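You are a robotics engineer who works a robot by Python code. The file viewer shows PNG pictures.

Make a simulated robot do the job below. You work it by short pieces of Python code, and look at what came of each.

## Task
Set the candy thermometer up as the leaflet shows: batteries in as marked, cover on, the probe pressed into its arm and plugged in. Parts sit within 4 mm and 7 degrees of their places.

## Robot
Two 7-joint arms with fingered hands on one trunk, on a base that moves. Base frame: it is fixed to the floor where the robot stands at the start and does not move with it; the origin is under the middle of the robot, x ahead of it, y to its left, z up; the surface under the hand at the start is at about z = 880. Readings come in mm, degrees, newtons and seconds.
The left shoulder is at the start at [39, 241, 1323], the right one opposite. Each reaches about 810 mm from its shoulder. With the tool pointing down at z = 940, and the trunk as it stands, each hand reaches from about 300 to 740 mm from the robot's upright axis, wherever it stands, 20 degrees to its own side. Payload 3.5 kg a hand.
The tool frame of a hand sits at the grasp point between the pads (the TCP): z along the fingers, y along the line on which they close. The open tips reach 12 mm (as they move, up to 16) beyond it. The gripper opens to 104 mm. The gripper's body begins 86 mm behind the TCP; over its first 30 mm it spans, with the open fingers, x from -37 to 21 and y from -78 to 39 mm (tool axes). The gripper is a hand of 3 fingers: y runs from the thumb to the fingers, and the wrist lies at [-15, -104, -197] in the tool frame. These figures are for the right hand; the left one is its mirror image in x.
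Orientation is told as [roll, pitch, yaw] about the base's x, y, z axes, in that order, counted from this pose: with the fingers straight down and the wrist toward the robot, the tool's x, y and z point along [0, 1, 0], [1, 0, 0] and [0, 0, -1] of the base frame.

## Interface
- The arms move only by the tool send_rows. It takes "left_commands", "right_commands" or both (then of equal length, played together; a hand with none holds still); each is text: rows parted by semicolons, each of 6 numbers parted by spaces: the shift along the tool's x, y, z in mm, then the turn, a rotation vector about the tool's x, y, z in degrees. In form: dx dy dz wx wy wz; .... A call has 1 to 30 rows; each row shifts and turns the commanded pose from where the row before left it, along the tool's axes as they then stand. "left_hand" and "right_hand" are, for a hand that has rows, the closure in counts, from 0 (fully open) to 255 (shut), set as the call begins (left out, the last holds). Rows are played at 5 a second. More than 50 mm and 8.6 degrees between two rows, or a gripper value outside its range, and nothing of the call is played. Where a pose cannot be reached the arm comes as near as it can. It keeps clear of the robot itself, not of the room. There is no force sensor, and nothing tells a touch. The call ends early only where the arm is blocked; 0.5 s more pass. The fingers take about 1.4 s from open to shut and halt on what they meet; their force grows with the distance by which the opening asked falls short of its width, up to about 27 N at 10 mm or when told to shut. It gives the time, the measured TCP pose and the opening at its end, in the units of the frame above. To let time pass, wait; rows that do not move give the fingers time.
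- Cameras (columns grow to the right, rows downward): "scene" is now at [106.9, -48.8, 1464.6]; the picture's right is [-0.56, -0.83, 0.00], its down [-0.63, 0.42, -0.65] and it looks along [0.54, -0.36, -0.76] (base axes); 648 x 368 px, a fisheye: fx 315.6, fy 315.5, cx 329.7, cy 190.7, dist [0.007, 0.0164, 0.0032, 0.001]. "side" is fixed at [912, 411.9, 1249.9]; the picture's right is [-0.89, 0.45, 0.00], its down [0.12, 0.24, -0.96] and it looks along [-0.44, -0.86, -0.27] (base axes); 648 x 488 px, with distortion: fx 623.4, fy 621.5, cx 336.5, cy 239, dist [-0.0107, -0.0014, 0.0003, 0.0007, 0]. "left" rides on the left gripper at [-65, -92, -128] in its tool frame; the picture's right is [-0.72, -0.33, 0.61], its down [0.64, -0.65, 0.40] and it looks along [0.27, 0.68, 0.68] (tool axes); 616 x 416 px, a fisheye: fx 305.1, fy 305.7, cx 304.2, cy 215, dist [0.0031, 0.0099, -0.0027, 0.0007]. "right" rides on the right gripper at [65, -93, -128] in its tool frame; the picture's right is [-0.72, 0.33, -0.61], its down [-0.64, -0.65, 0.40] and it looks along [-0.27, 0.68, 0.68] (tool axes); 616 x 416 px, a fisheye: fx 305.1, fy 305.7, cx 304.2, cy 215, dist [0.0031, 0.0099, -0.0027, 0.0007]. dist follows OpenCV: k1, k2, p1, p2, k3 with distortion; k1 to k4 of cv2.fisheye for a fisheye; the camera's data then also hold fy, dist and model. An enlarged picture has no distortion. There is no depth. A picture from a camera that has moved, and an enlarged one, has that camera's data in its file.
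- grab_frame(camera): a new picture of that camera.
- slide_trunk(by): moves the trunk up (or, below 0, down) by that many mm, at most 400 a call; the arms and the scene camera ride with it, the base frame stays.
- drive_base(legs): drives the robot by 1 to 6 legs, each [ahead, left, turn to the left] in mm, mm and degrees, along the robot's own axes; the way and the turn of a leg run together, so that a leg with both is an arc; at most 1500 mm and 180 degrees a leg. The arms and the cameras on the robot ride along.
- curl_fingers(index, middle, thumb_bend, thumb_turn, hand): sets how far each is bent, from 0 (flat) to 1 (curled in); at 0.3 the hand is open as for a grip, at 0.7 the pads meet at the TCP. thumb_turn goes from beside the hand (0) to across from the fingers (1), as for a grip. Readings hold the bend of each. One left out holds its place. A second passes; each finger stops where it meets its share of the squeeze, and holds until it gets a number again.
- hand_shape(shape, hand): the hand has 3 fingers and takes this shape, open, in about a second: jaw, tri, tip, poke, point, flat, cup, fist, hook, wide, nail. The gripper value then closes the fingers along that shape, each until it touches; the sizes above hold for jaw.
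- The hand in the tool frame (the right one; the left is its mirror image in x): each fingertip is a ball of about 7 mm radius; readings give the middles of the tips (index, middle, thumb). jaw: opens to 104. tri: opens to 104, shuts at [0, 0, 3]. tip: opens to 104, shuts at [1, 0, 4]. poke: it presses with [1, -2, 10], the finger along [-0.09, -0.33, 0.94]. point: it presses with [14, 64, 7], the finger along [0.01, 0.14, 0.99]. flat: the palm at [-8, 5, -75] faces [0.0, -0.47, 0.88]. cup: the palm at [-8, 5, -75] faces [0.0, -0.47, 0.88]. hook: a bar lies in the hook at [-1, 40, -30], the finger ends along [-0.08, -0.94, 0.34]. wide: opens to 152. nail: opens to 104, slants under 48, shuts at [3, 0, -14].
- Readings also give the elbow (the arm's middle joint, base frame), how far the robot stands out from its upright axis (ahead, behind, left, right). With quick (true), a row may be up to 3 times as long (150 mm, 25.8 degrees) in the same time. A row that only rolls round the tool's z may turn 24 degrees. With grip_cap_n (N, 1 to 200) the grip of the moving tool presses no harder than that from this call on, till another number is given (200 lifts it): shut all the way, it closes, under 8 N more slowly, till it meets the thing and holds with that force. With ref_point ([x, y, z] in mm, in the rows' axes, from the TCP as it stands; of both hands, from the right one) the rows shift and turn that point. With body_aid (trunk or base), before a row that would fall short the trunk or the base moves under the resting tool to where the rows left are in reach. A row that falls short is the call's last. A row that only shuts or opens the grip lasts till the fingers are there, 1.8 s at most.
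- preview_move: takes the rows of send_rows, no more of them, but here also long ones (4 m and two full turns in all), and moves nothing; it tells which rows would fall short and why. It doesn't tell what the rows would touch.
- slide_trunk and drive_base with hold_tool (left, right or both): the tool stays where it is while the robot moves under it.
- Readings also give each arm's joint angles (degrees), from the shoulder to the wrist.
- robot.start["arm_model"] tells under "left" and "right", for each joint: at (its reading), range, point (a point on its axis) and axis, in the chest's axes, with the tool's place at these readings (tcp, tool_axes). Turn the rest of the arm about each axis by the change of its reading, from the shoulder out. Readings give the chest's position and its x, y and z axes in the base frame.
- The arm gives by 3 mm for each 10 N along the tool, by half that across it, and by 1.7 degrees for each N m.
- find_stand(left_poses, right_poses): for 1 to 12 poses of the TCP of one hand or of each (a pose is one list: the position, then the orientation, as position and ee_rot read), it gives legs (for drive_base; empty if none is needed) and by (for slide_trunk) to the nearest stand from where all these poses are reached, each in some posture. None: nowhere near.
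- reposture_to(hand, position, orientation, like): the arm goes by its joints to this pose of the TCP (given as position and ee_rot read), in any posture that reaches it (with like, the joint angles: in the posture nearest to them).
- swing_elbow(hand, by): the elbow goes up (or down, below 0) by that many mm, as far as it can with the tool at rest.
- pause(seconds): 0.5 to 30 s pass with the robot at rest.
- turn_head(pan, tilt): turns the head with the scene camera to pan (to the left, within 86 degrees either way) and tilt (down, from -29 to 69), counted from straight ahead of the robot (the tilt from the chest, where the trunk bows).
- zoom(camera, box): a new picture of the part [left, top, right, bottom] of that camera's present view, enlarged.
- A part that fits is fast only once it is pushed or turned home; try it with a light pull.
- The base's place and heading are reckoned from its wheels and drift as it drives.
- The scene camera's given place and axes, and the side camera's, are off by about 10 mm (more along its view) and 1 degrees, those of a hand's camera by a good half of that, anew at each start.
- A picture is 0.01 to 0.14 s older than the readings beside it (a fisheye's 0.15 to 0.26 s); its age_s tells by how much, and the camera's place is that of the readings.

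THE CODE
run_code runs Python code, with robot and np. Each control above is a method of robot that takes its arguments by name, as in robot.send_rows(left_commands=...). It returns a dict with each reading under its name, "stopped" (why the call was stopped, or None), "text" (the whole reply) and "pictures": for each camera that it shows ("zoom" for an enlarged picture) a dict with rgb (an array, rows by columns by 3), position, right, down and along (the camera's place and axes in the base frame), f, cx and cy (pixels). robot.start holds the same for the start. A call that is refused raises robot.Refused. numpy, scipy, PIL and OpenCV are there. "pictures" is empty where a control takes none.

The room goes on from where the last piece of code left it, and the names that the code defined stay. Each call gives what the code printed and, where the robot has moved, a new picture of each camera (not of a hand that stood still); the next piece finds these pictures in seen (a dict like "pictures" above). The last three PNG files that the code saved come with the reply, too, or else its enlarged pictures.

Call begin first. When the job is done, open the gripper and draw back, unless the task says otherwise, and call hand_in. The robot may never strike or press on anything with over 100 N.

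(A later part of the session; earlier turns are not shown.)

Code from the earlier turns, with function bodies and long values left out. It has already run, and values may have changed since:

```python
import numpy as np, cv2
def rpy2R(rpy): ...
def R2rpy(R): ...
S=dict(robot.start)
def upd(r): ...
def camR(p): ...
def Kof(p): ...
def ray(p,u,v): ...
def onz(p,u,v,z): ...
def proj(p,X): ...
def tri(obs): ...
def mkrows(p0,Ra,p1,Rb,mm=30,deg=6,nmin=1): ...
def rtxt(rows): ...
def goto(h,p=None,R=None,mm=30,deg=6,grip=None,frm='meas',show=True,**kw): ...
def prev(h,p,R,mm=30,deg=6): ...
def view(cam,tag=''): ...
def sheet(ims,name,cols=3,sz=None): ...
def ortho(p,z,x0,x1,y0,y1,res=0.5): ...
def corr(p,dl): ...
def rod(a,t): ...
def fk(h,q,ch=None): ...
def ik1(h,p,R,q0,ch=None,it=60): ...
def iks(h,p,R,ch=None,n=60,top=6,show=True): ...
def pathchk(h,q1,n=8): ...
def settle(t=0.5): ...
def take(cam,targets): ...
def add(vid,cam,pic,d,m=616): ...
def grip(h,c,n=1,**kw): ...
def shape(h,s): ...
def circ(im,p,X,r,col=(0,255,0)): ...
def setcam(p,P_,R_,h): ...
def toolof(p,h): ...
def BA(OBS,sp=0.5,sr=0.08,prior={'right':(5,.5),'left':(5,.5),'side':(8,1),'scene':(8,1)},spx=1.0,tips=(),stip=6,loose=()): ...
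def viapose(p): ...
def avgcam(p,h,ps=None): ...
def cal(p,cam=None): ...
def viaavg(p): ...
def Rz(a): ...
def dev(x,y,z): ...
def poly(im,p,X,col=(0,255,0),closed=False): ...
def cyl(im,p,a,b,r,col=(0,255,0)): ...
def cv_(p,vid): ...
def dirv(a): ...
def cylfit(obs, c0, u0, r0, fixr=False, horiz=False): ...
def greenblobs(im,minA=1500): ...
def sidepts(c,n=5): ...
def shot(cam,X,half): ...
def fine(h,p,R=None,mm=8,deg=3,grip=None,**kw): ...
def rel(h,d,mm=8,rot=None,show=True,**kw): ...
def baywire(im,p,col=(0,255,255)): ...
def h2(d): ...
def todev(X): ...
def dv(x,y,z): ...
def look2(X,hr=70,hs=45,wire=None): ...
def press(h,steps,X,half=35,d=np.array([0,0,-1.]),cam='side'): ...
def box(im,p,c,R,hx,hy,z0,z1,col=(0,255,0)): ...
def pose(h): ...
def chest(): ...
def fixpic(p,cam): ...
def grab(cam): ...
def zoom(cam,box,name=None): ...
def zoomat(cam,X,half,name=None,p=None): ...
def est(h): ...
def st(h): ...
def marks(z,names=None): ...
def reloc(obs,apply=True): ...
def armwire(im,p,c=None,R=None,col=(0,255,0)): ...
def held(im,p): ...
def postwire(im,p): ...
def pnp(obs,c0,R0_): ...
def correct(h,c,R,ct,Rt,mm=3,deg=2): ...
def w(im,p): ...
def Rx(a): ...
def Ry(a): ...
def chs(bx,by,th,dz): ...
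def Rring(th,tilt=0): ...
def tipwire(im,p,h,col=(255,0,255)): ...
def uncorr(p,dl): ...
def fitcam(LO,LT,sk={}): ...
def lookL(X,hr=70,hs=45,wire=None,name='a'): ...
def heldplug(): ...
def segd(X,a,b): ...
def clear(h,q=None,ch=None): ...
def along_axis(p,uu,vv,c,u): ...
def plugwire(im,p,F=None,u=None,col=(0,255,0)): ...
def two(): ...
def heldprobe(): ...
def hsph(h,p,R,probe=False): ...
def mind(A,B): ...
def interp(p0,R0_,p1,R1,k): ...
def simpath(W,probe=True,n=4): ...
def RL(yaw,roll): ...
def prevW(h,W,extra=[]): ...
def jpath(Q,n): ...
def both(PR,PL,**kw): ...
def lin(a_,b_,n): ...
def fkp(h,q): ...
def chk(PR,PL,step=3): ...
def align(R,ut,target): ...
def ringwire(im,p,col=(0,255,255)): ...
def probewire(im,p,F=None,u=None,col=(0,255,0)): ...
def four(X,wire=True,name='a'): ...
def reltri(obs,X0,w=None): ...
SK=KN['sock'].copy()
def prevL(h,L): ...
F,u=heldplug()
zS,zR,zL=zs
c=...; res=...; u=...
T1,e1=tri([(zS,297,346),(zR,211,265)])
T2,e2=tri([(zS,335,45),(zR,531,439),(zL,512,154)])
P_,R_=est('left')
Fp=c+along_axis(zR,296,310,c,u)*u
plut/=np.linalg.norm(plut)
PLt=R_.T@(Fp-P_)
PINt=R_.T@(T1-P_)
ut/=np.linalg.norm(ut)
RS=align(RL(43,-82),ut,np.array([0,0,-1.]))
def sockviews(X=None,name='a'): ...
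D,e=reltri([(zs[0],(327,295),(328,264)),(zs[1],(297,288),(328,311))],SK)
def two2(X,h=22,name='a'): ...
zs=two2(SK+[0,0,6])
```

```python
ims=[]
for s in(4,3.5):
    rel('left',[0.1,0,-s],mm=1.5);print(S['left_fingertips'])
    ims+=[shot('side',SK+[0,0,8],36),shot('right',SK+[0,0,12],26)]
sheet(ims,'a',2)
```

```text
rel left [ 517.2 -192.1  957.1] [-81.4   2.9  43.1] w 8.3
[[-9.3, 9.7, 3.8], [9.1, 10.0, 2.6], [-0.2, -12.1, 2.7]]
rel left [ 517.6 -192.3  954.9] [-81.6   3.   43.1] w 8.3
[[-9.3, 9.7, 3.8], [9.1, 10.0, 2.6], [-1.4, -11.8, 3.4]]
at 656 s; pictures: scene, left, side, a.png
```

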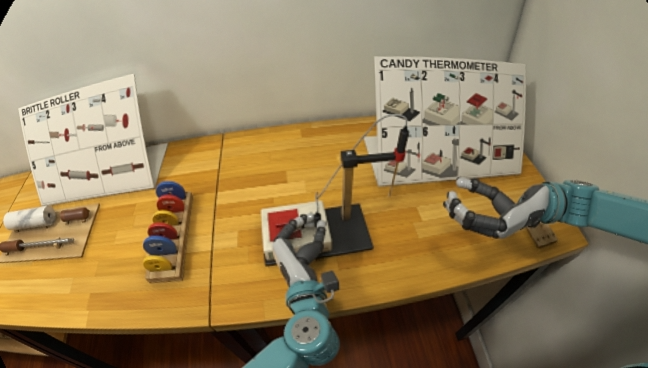

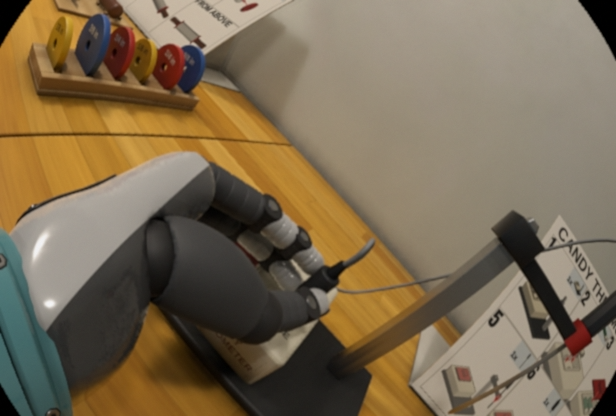

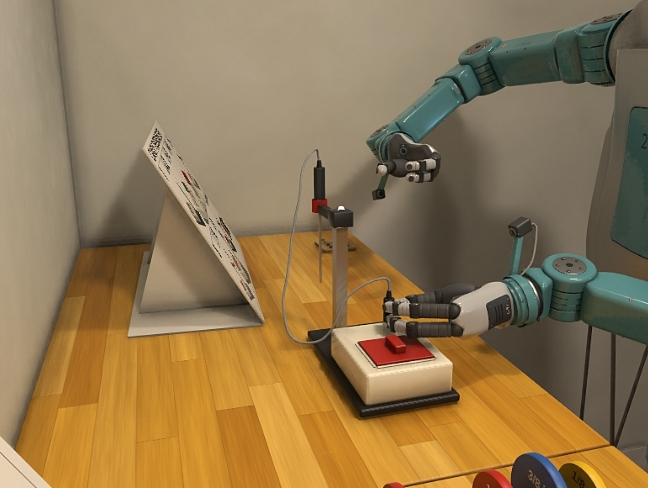

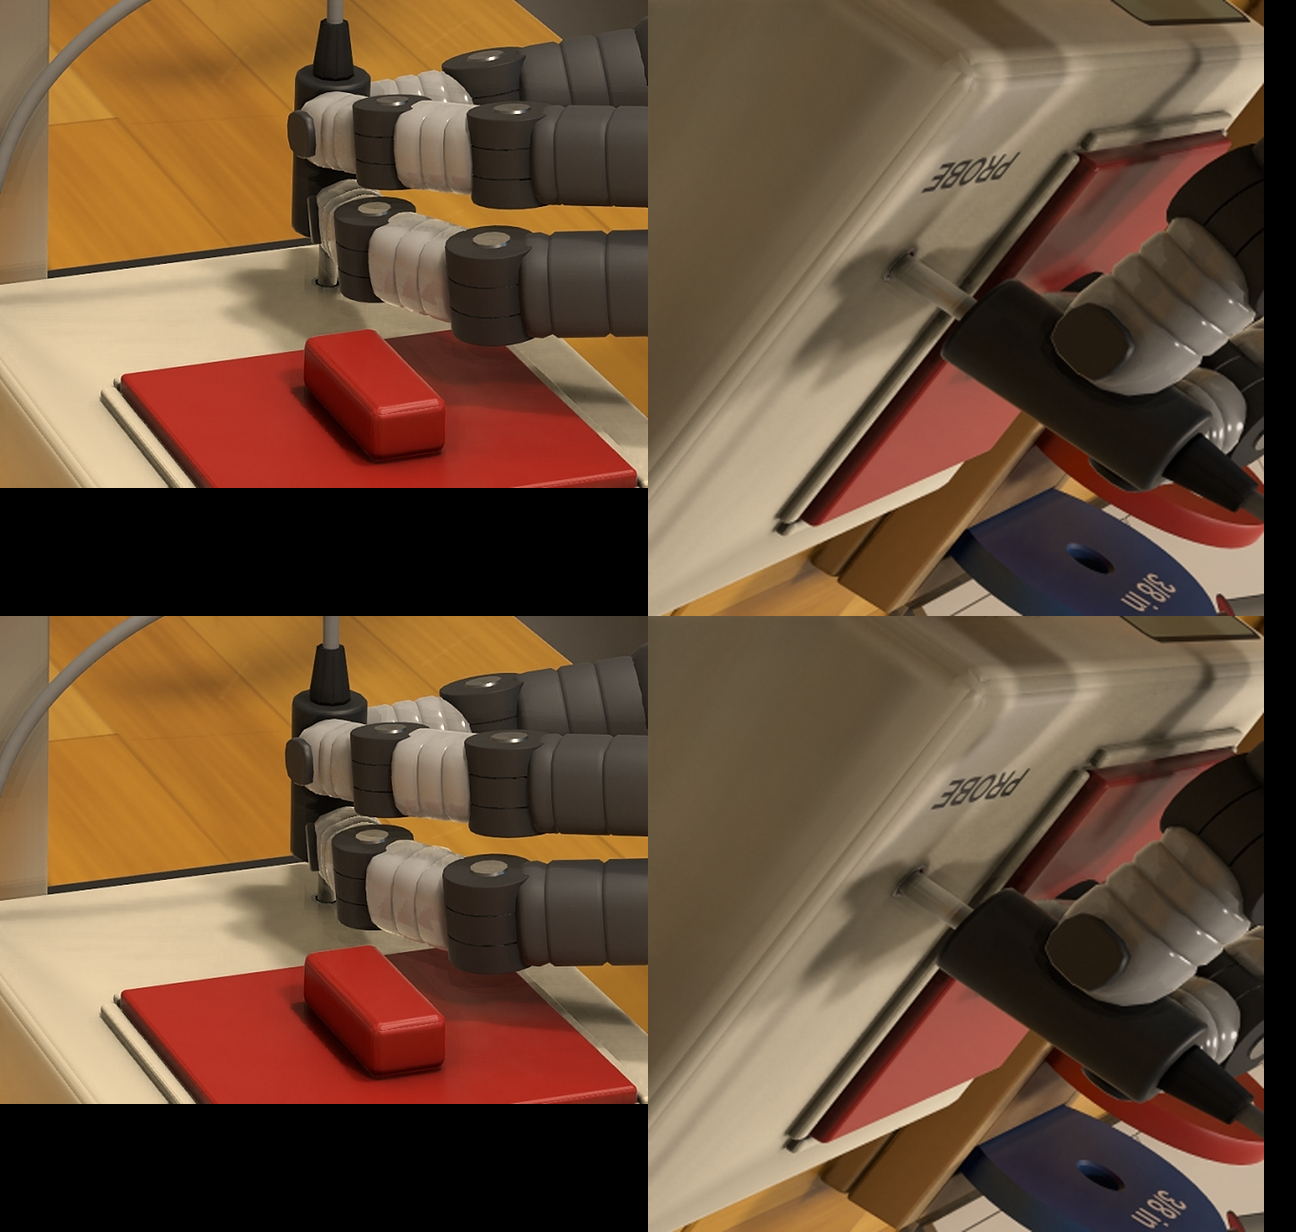

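```python
ims=[]
for s in(2,2):
    rel('left',[0,0,-s],mm=1);print(S['left_fingertips'])
    ims+=[shot('side',SK+[0,0,8],36),shot('right',SK+[0,0,12],26)]
sheet(ims,'a',2)
```

```text
rel left [ 517.  -192.1  953.6] [-81.6   3.   43.1] w 8.3
[[-9.3, 9.7, 3.8], [9.1, 10.0, 2.6], [-1.4, -11.8, 3.4]]
rel left [ 516.6 -192.6  952.3] [-81.6   3.   43.1] w 8.3
[[-9.3, 9.7, 3.8], [9.1, 10.0, 2.6], [-1.4, -11.8, 3.4]]
at 659 s; pictures: scene, left, side, a.png
```

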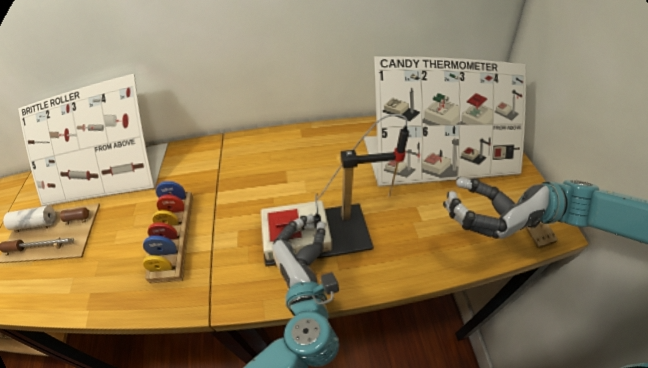

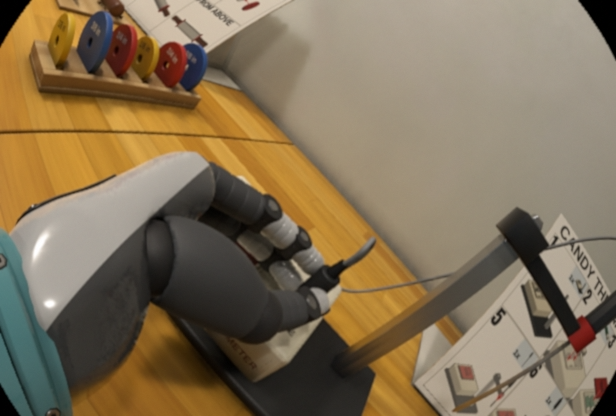

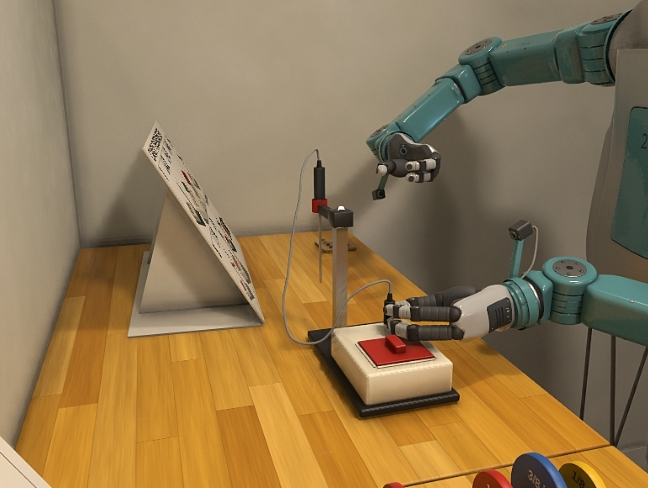

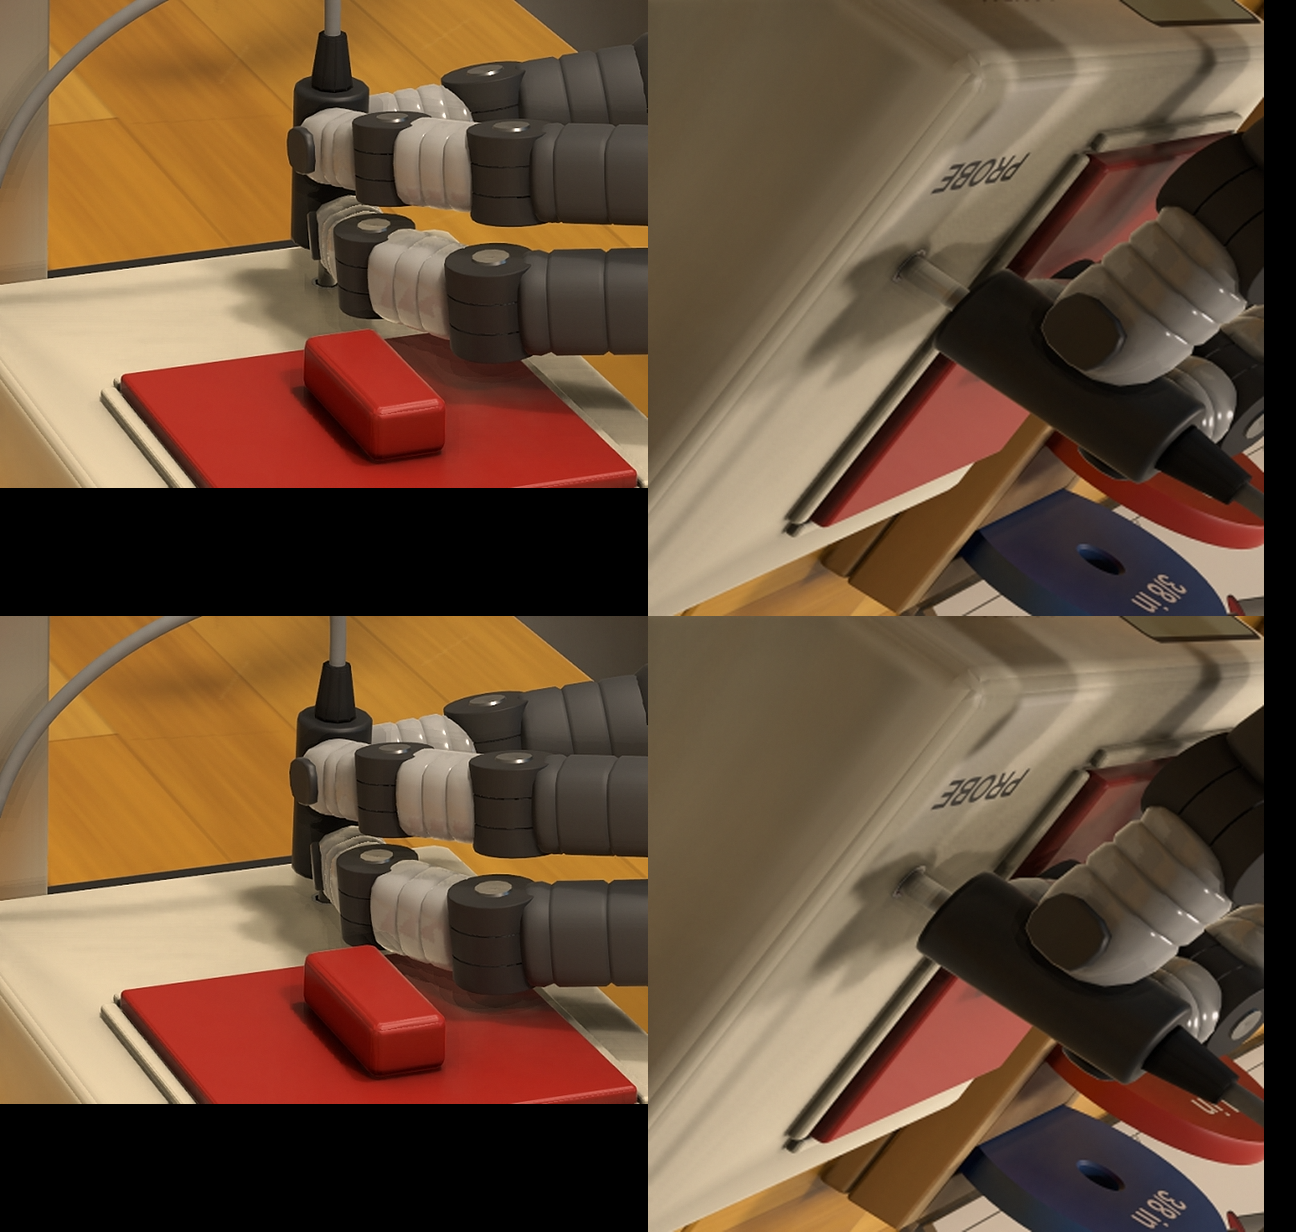

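```python
ims=[]
R_=pose('left')[1];zh=R_[:,2].copy();zh[2]=0
rel('left',0.9*zh+[0,0,-1.8],mm=1,rot=R_[:,1]*1.5);print(S['left_fingertips'])
ims+=[shot('side',SK+[0,0,8],36),shot('right',SK+[0,0,12],26)]
rel('left',[0,0,-2],mm=1);print(S['left_fingertips'])
ims+=[shot('side',SK+[0,0,8],36),shot('right',SK+[0,0,12],26)]
sheet(ims,'a',2)
```

```text
rel left [ 517.7 -192.2  951.6] [-80.2   2.8  43.1] w 8.6
[[-9.3, 9.7, 3.8], [9.1, 10.0, 2.6], [-1.4, -11.8, 3.4]]
rel left [ 516.7 -192.5  949.1] [-80.3   2.7  43.1] w 6.7
[[-9.3, 9.7, 3.8], [9.1, 10.0, 2.6], [-1.4, -11.8, 3.4]]
at 661 s; pictures: scene, side, a.png
```

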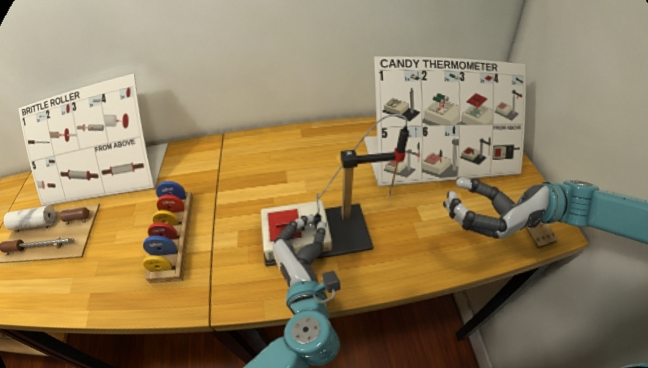

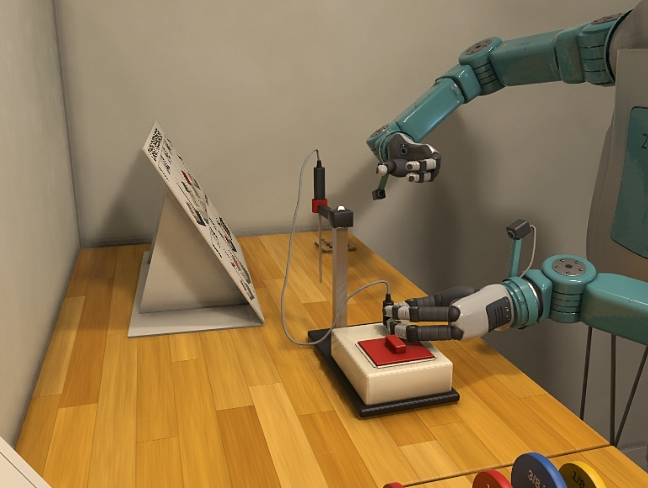

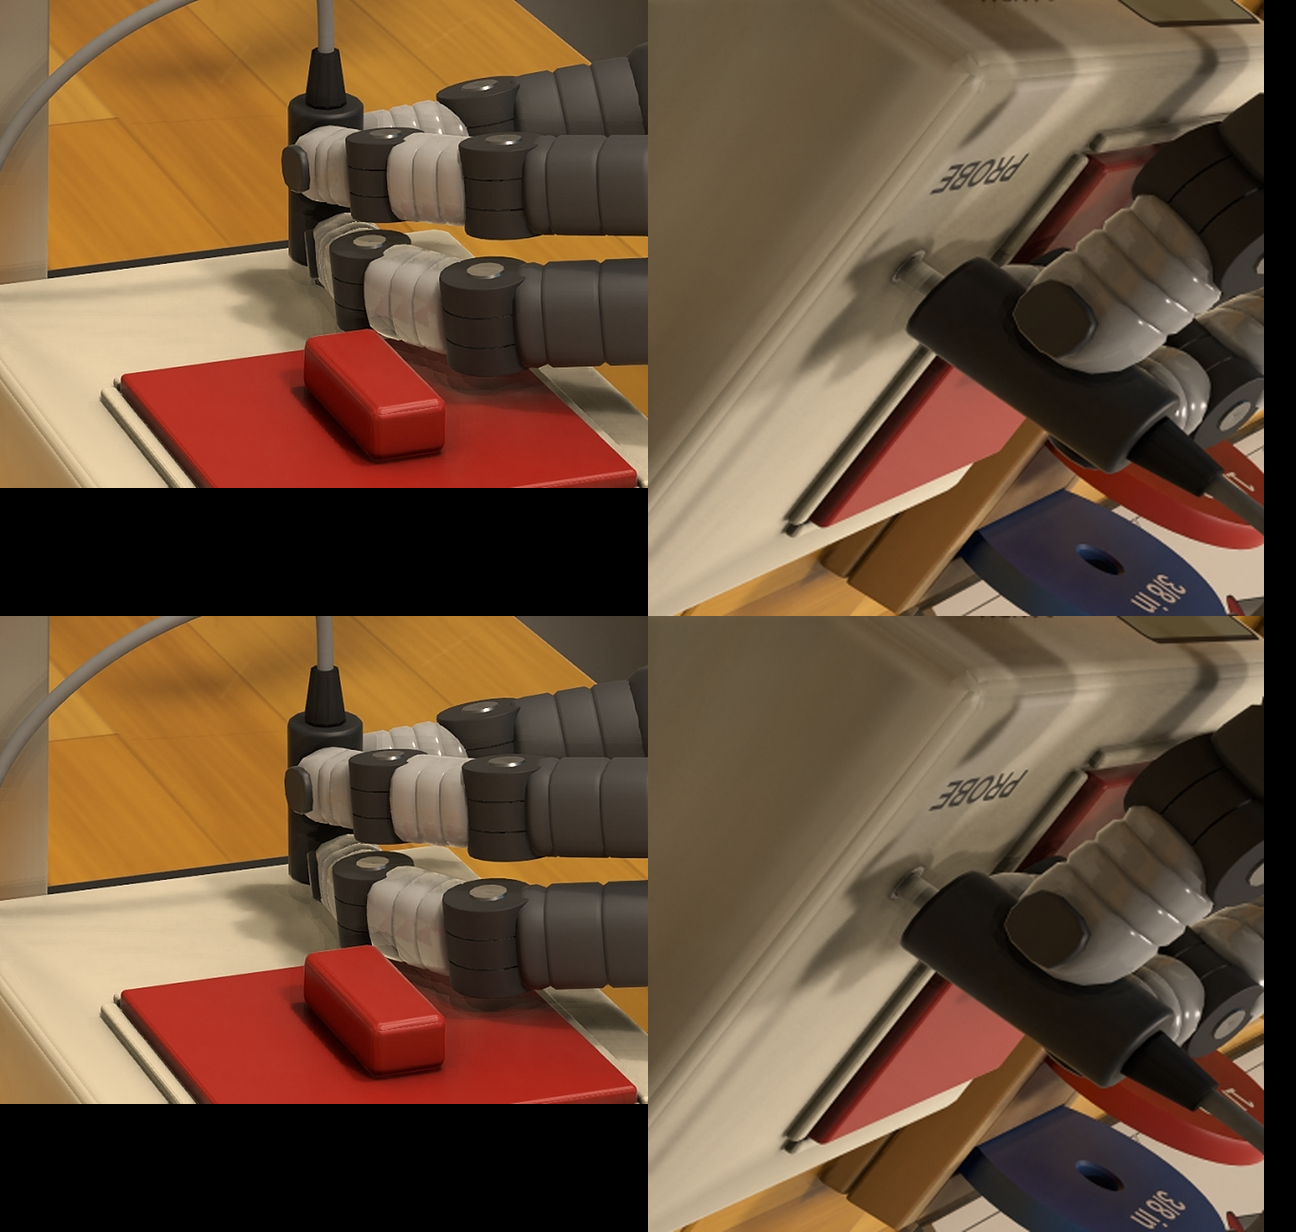

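```python
rel('left',[0,0,1.2],show=False)
grip('left',196,n=2);settle();print(S['left_gripper_width'])
i1=[shot('side',SK+[0,0,8],36),shot('right',SK+[0,0,12],26)]
RS2=RL(43,-73)
rel('left',[0,0,3],show=False)
fine('left',SK+[0,0,22.3]-RS2@np.array([0,-0.8,3.3]),RS2,mm=3,deg=2);st('left');print(S['left_fingertips'])
zs=sockviews(SK+[0,0,14],'b');sheet(i1,'a',2)
```

```text
22.6
fine left [ 521.  -194.7  952.7] [-73.1   0.   43.3] err [-1.   1.2  0.2] w 22.9
left [ 520.9 -194.7  953.7] [-73.1   0.   43.3] w 22.9 elb [205. 131. 977.] q [ 12.  -1. -55.  94. 117.  63. -29.]
[[-8.4, 19.2, 3.5], [9.3, 18.6, 4.8], [-0.3, -20.9, 3.7]]
at 666 s; pictures: scene, left, side, b.png, a.png
```

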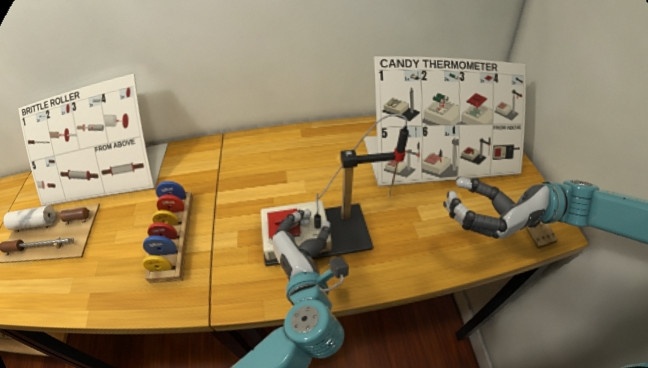

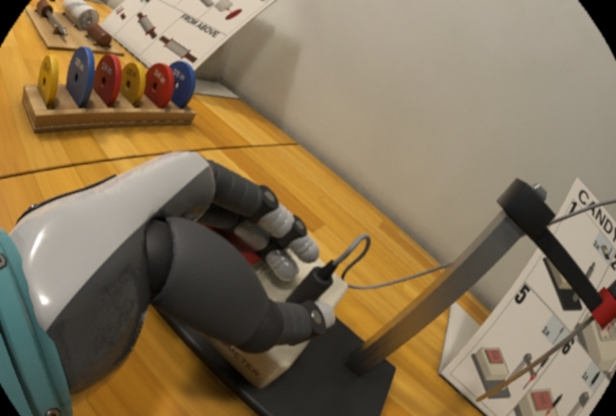

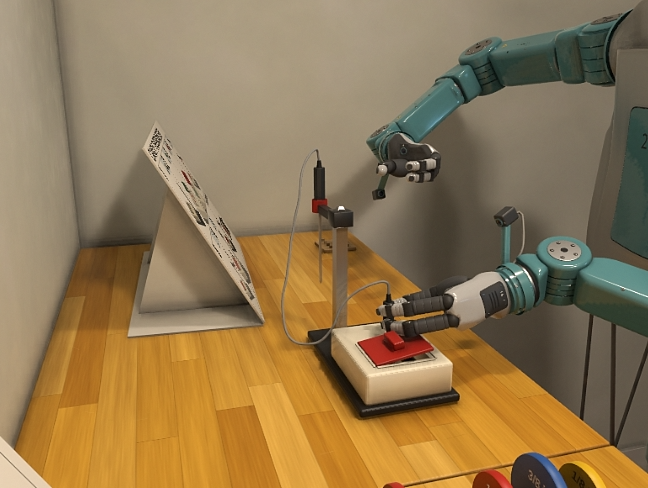

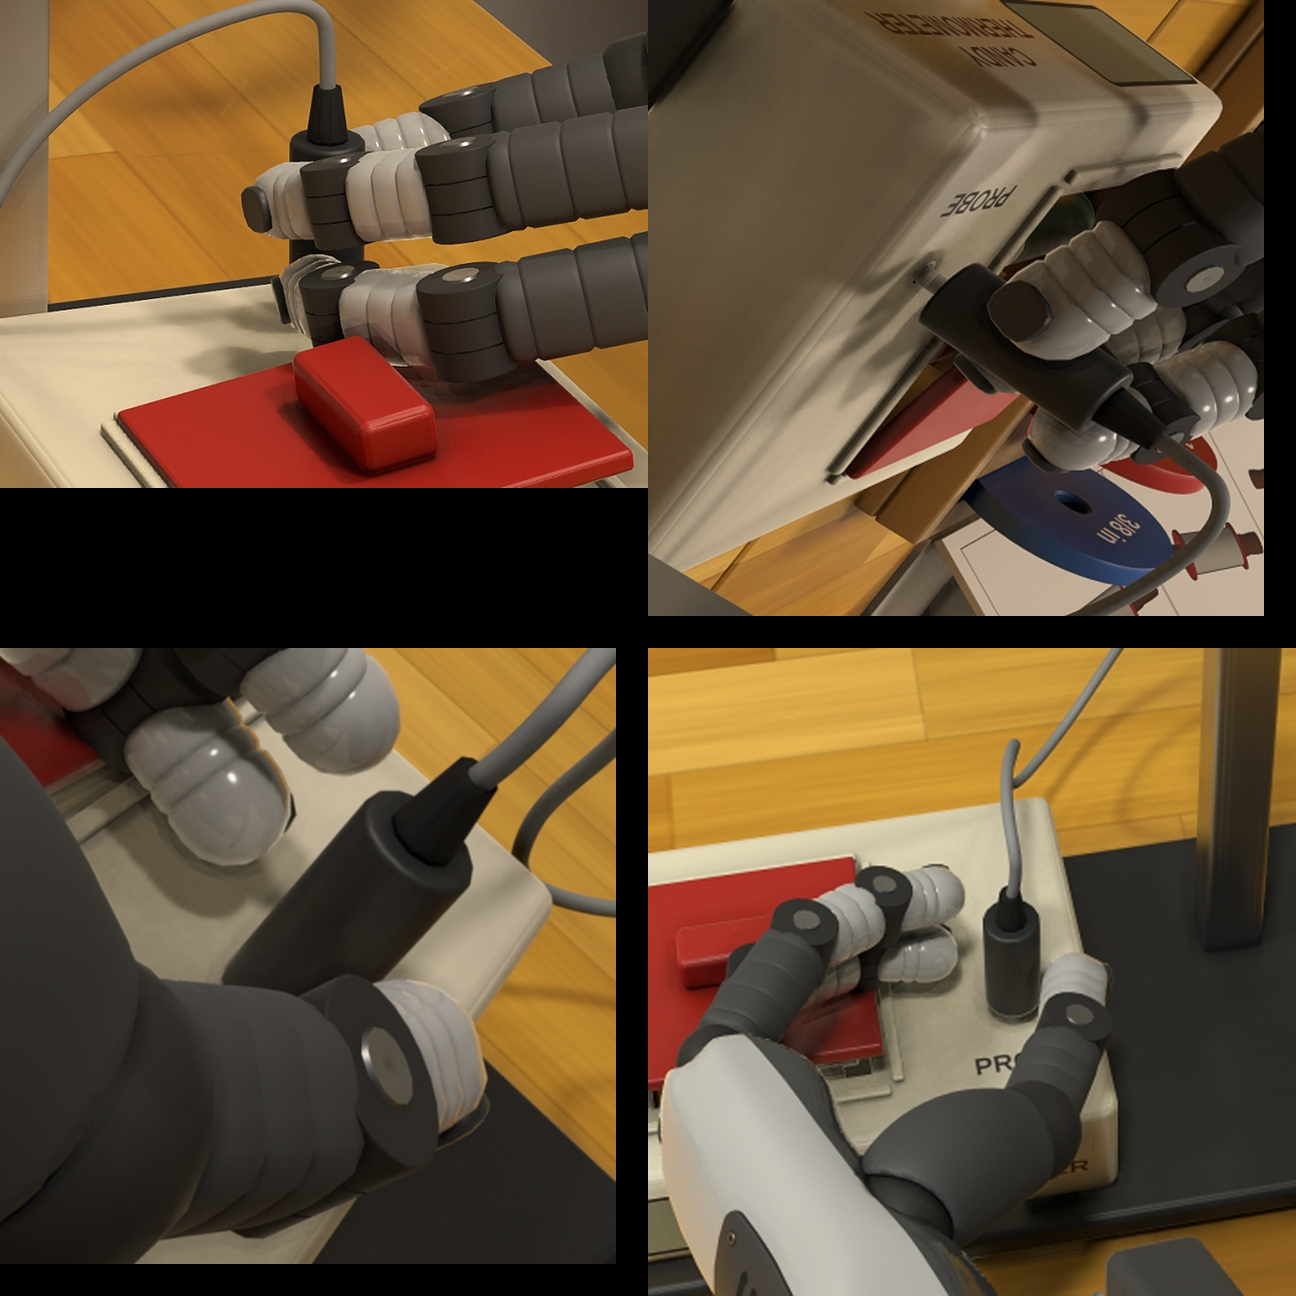

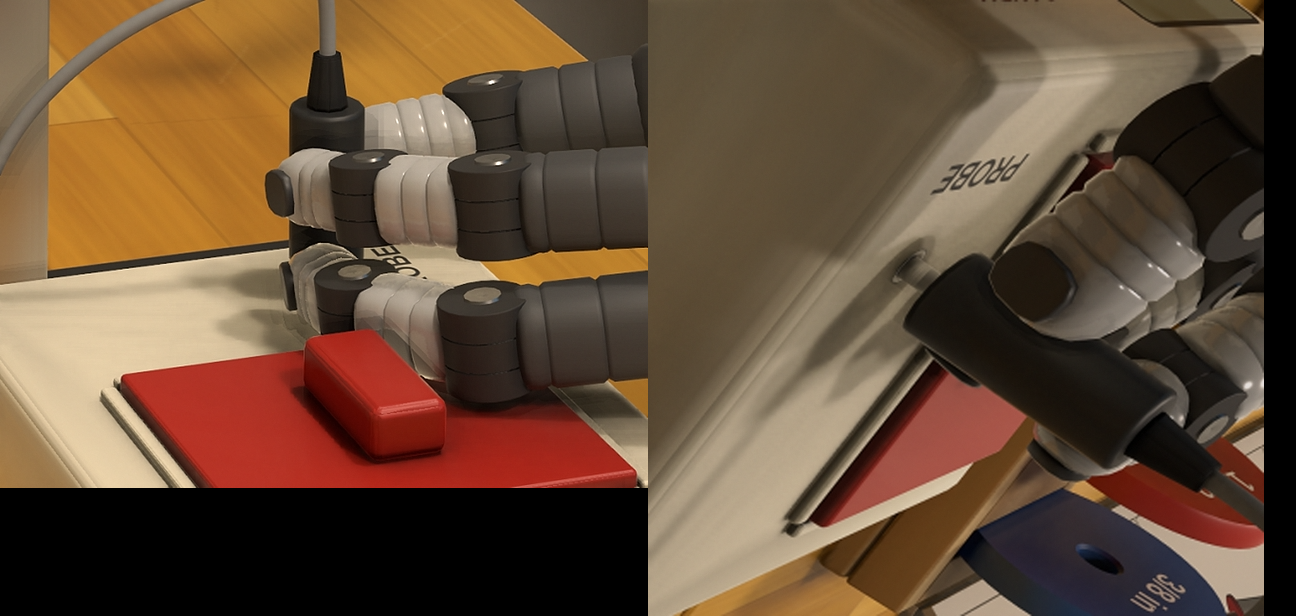

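```python
P_,R_=pose('left');c0=SK+[0,0,22];D=Rz(13)
r=prev('left',c0+D@(P_-c0),D@R_,mm=3,deg=2)
if 'every row is in reach' in r['text']:
    rel('left',c0+D@(P_-c0)-P_,rot=[0,0,13]);st('left')
zs=sockviews(SK+[0,14,10],'b')
z=shot('side',dev(0,0,0),50);sheet([marks(z,['cB','cC'])],'a',1)
```

```text
every row is in reach
left fingertips at the last pose, as now bent (base frame): [[541.0, -182.0, 960.0], [537.0, -179.0, 943.0], [517.0, -214.0, 952.0]]
rel left [ 522.3 -194.2  952.5] [-73.1  -0.1  55.8] w 22.6
left [ 522.2 -194.2  952.2] [-73.1  -0.1  55.8] w 22.6 elb [ 288.  107. 1011.] q [ 32.  -2. -77.  85. 130.  93. -12.]
at 669 s; pictures: scene, left, side, b.png, a.png
```

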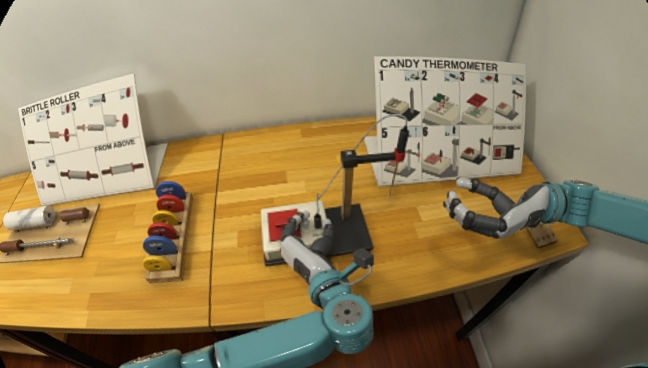

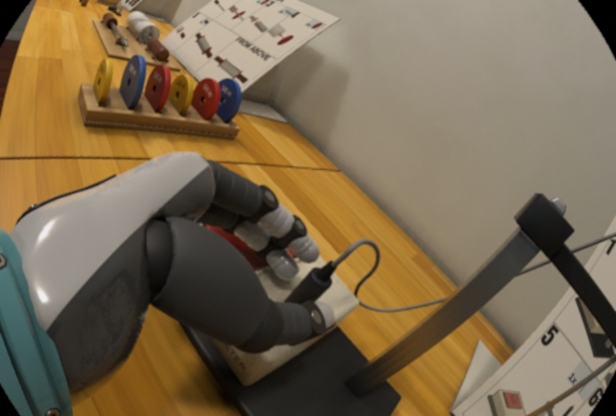

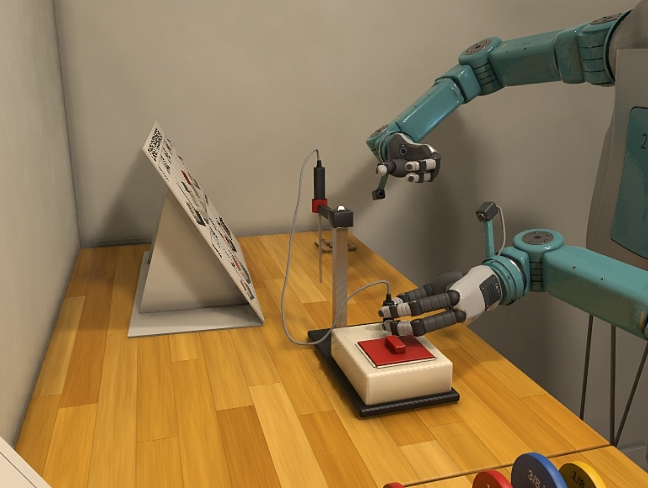

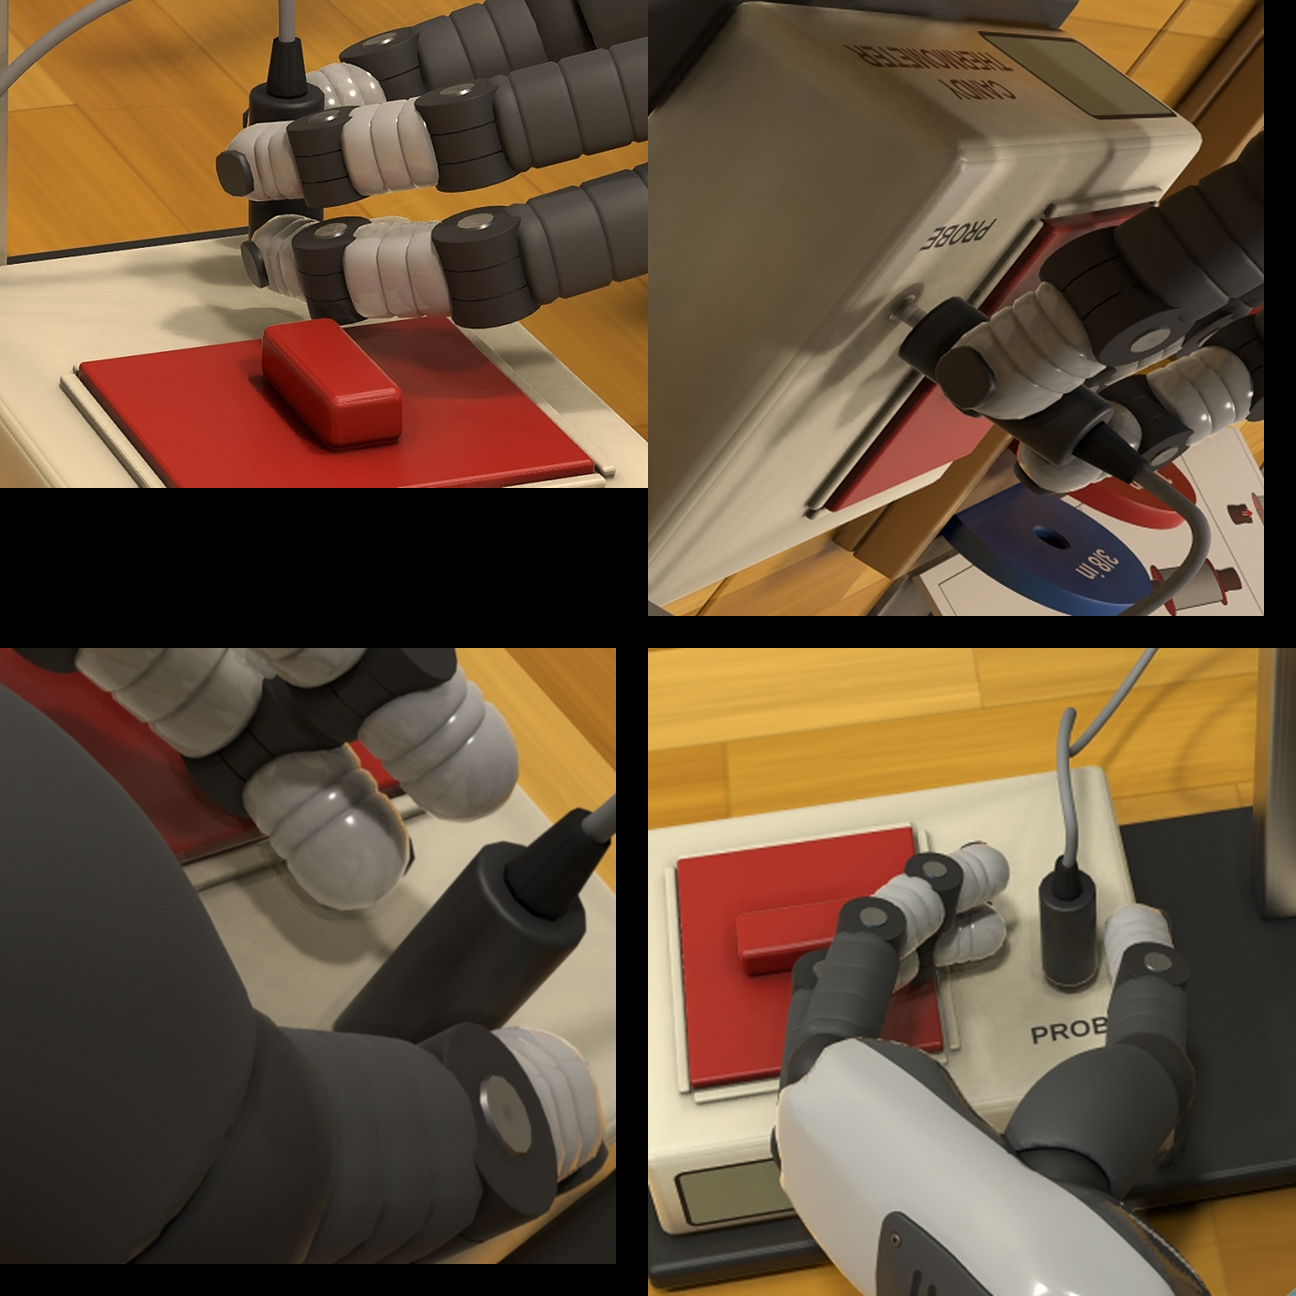

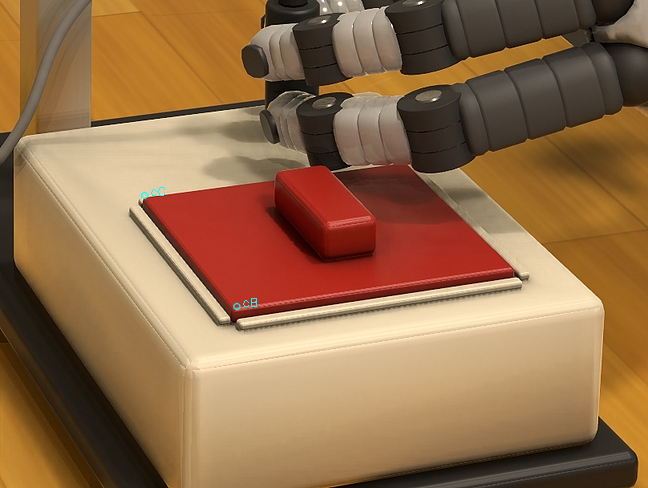

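```python
P_,R_=est('left');print(R_.T@(SK+[0,0,22.3]-P_))
rel('left',-2.1*R_[:,1]+[0,0,-0.3],mm=1.5)
grip('left',255,grip_cap_n=18);settle();print(S['left_fingertips'],S['left_gripper_width'])
zs=sockviews(SK+[0,0,14],'b')
```

```text
[-0.1 -3.1  3.8]
rel left [ 521.3 -196.7  951.5] [-73.1  -0.   55.8] w 22.6
[[-8.8, 9.7, 4.9], [9.5, 11.3, 4.0], [-0.9, -12.1, 3.4]] 7.1
at 672 s; pictures: scene, left, side, b.png
```

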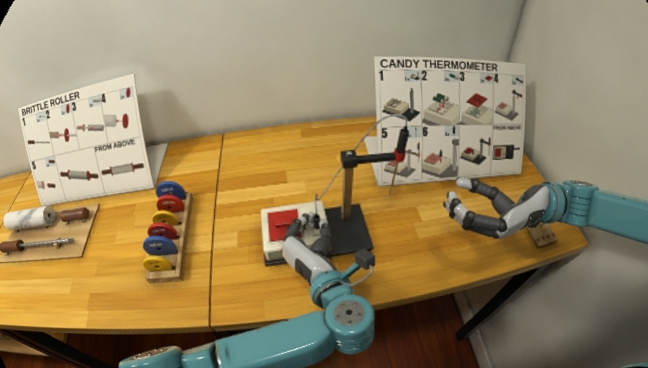

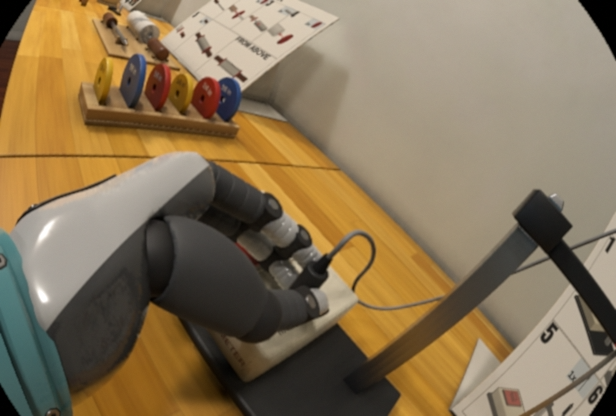

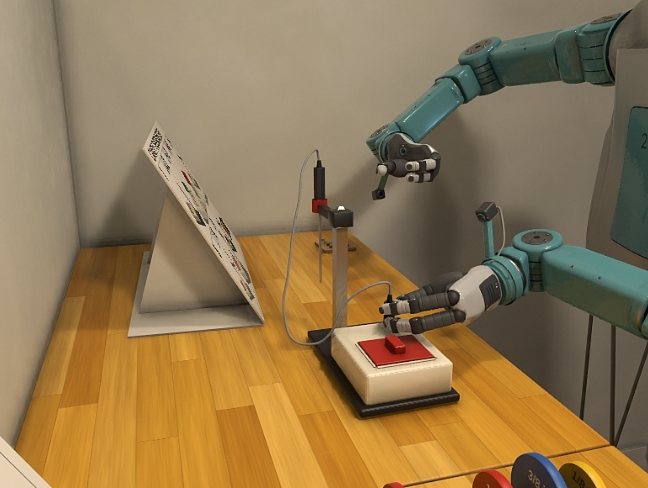

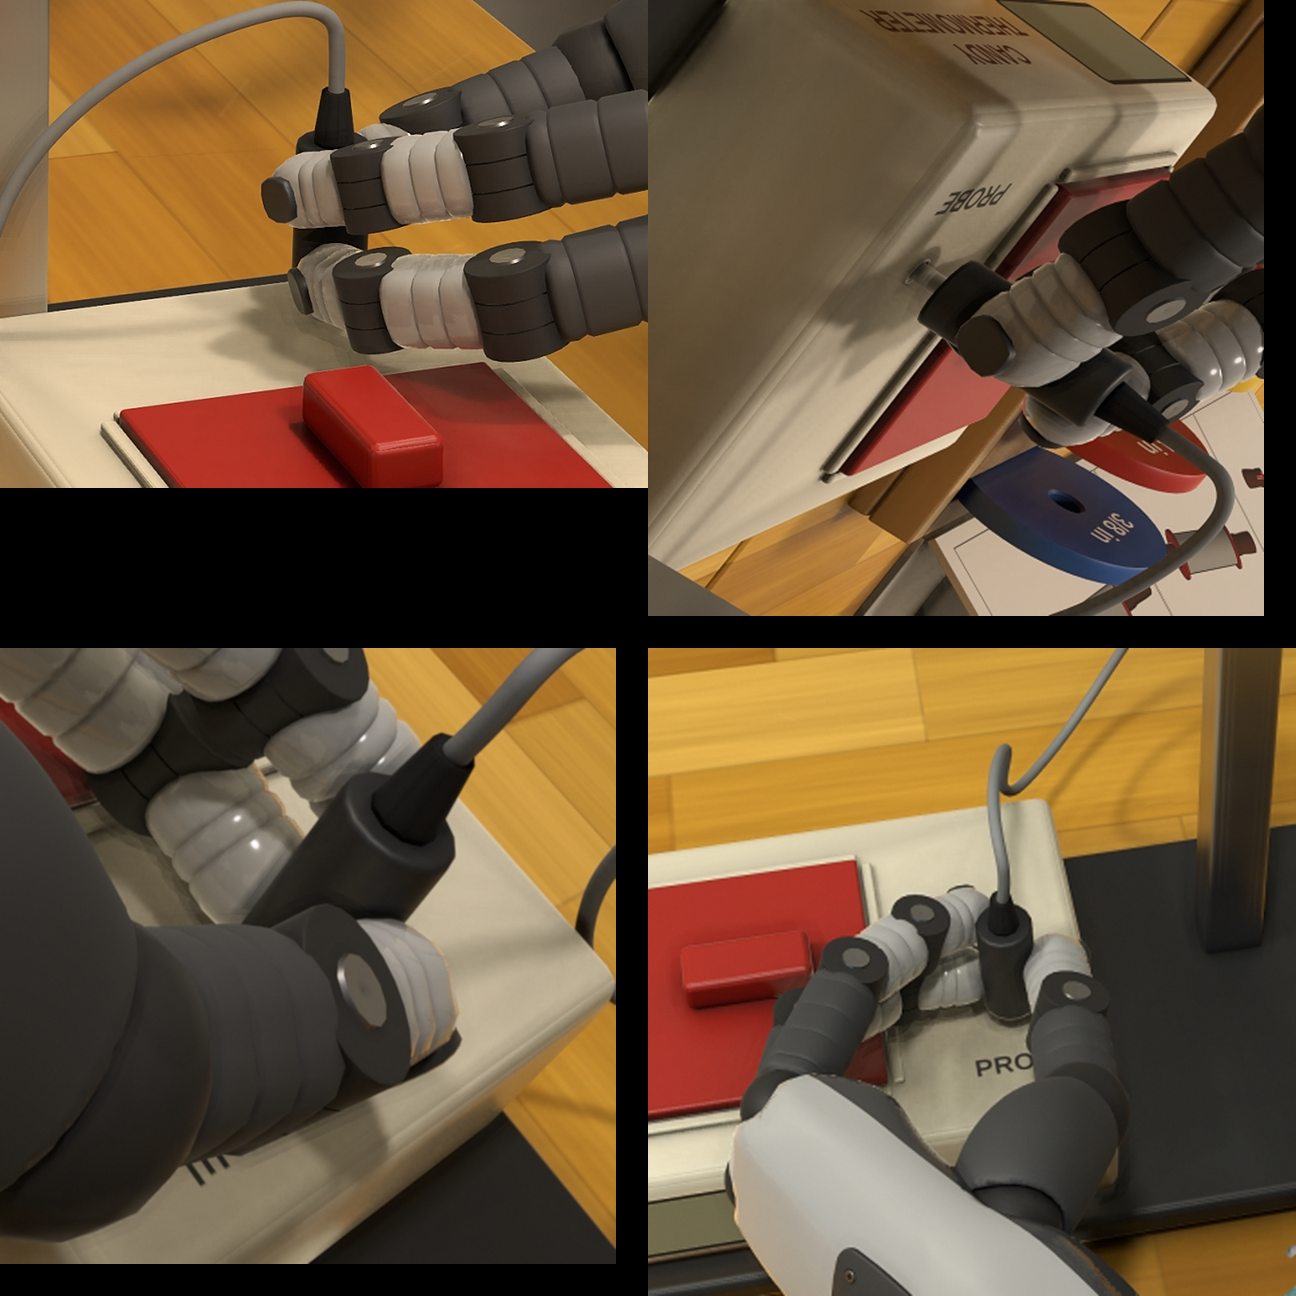

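```python
ims=[]
R_=pose('left')[1];zh=R_[:,2].copy();zh[2]=0;e0=est('left')[0]
for k,s in enumerate((2.5,2,1.5)):
    rel('left',(0.7*zh if k==0 else 0)+np.array([0,0,-s]),mm=1);print(S['left_fingertips'])
    ims+=[shot('side',SK+[0,0,8],36),shot('right',SK+[0,0,10],24)]
sheet(ims[:4],'a',2);sheet(ims[4:],'b',2)
```

```text
rel left [ 521.9 -197.   951.5] [-73.3  -0.   55.9] w 7.1
[[-8.9, 11.2, 3.8], [9.5, 11.3, 4.0], [-0.7, -12.7, 3.3]]
rel left [ 521.7 -197.   950.8] [-73.4  -0.   55.9] w 7.4
[[-8.9, 11.2, 3.8], [9.5, 11.3, 4.0], [-0.7, -12.7, 3.3]]
rel left [ 521.2 -197.5  950.5] [-73.5  -0.   55.9] w 7.5
[[-8.9, 11.2, 3.8], [9.5, 11.3, 4.0], [-0.7, -12.7, 3.3]]
at 675 s; pictures: scene, side, a.png, b.png
```

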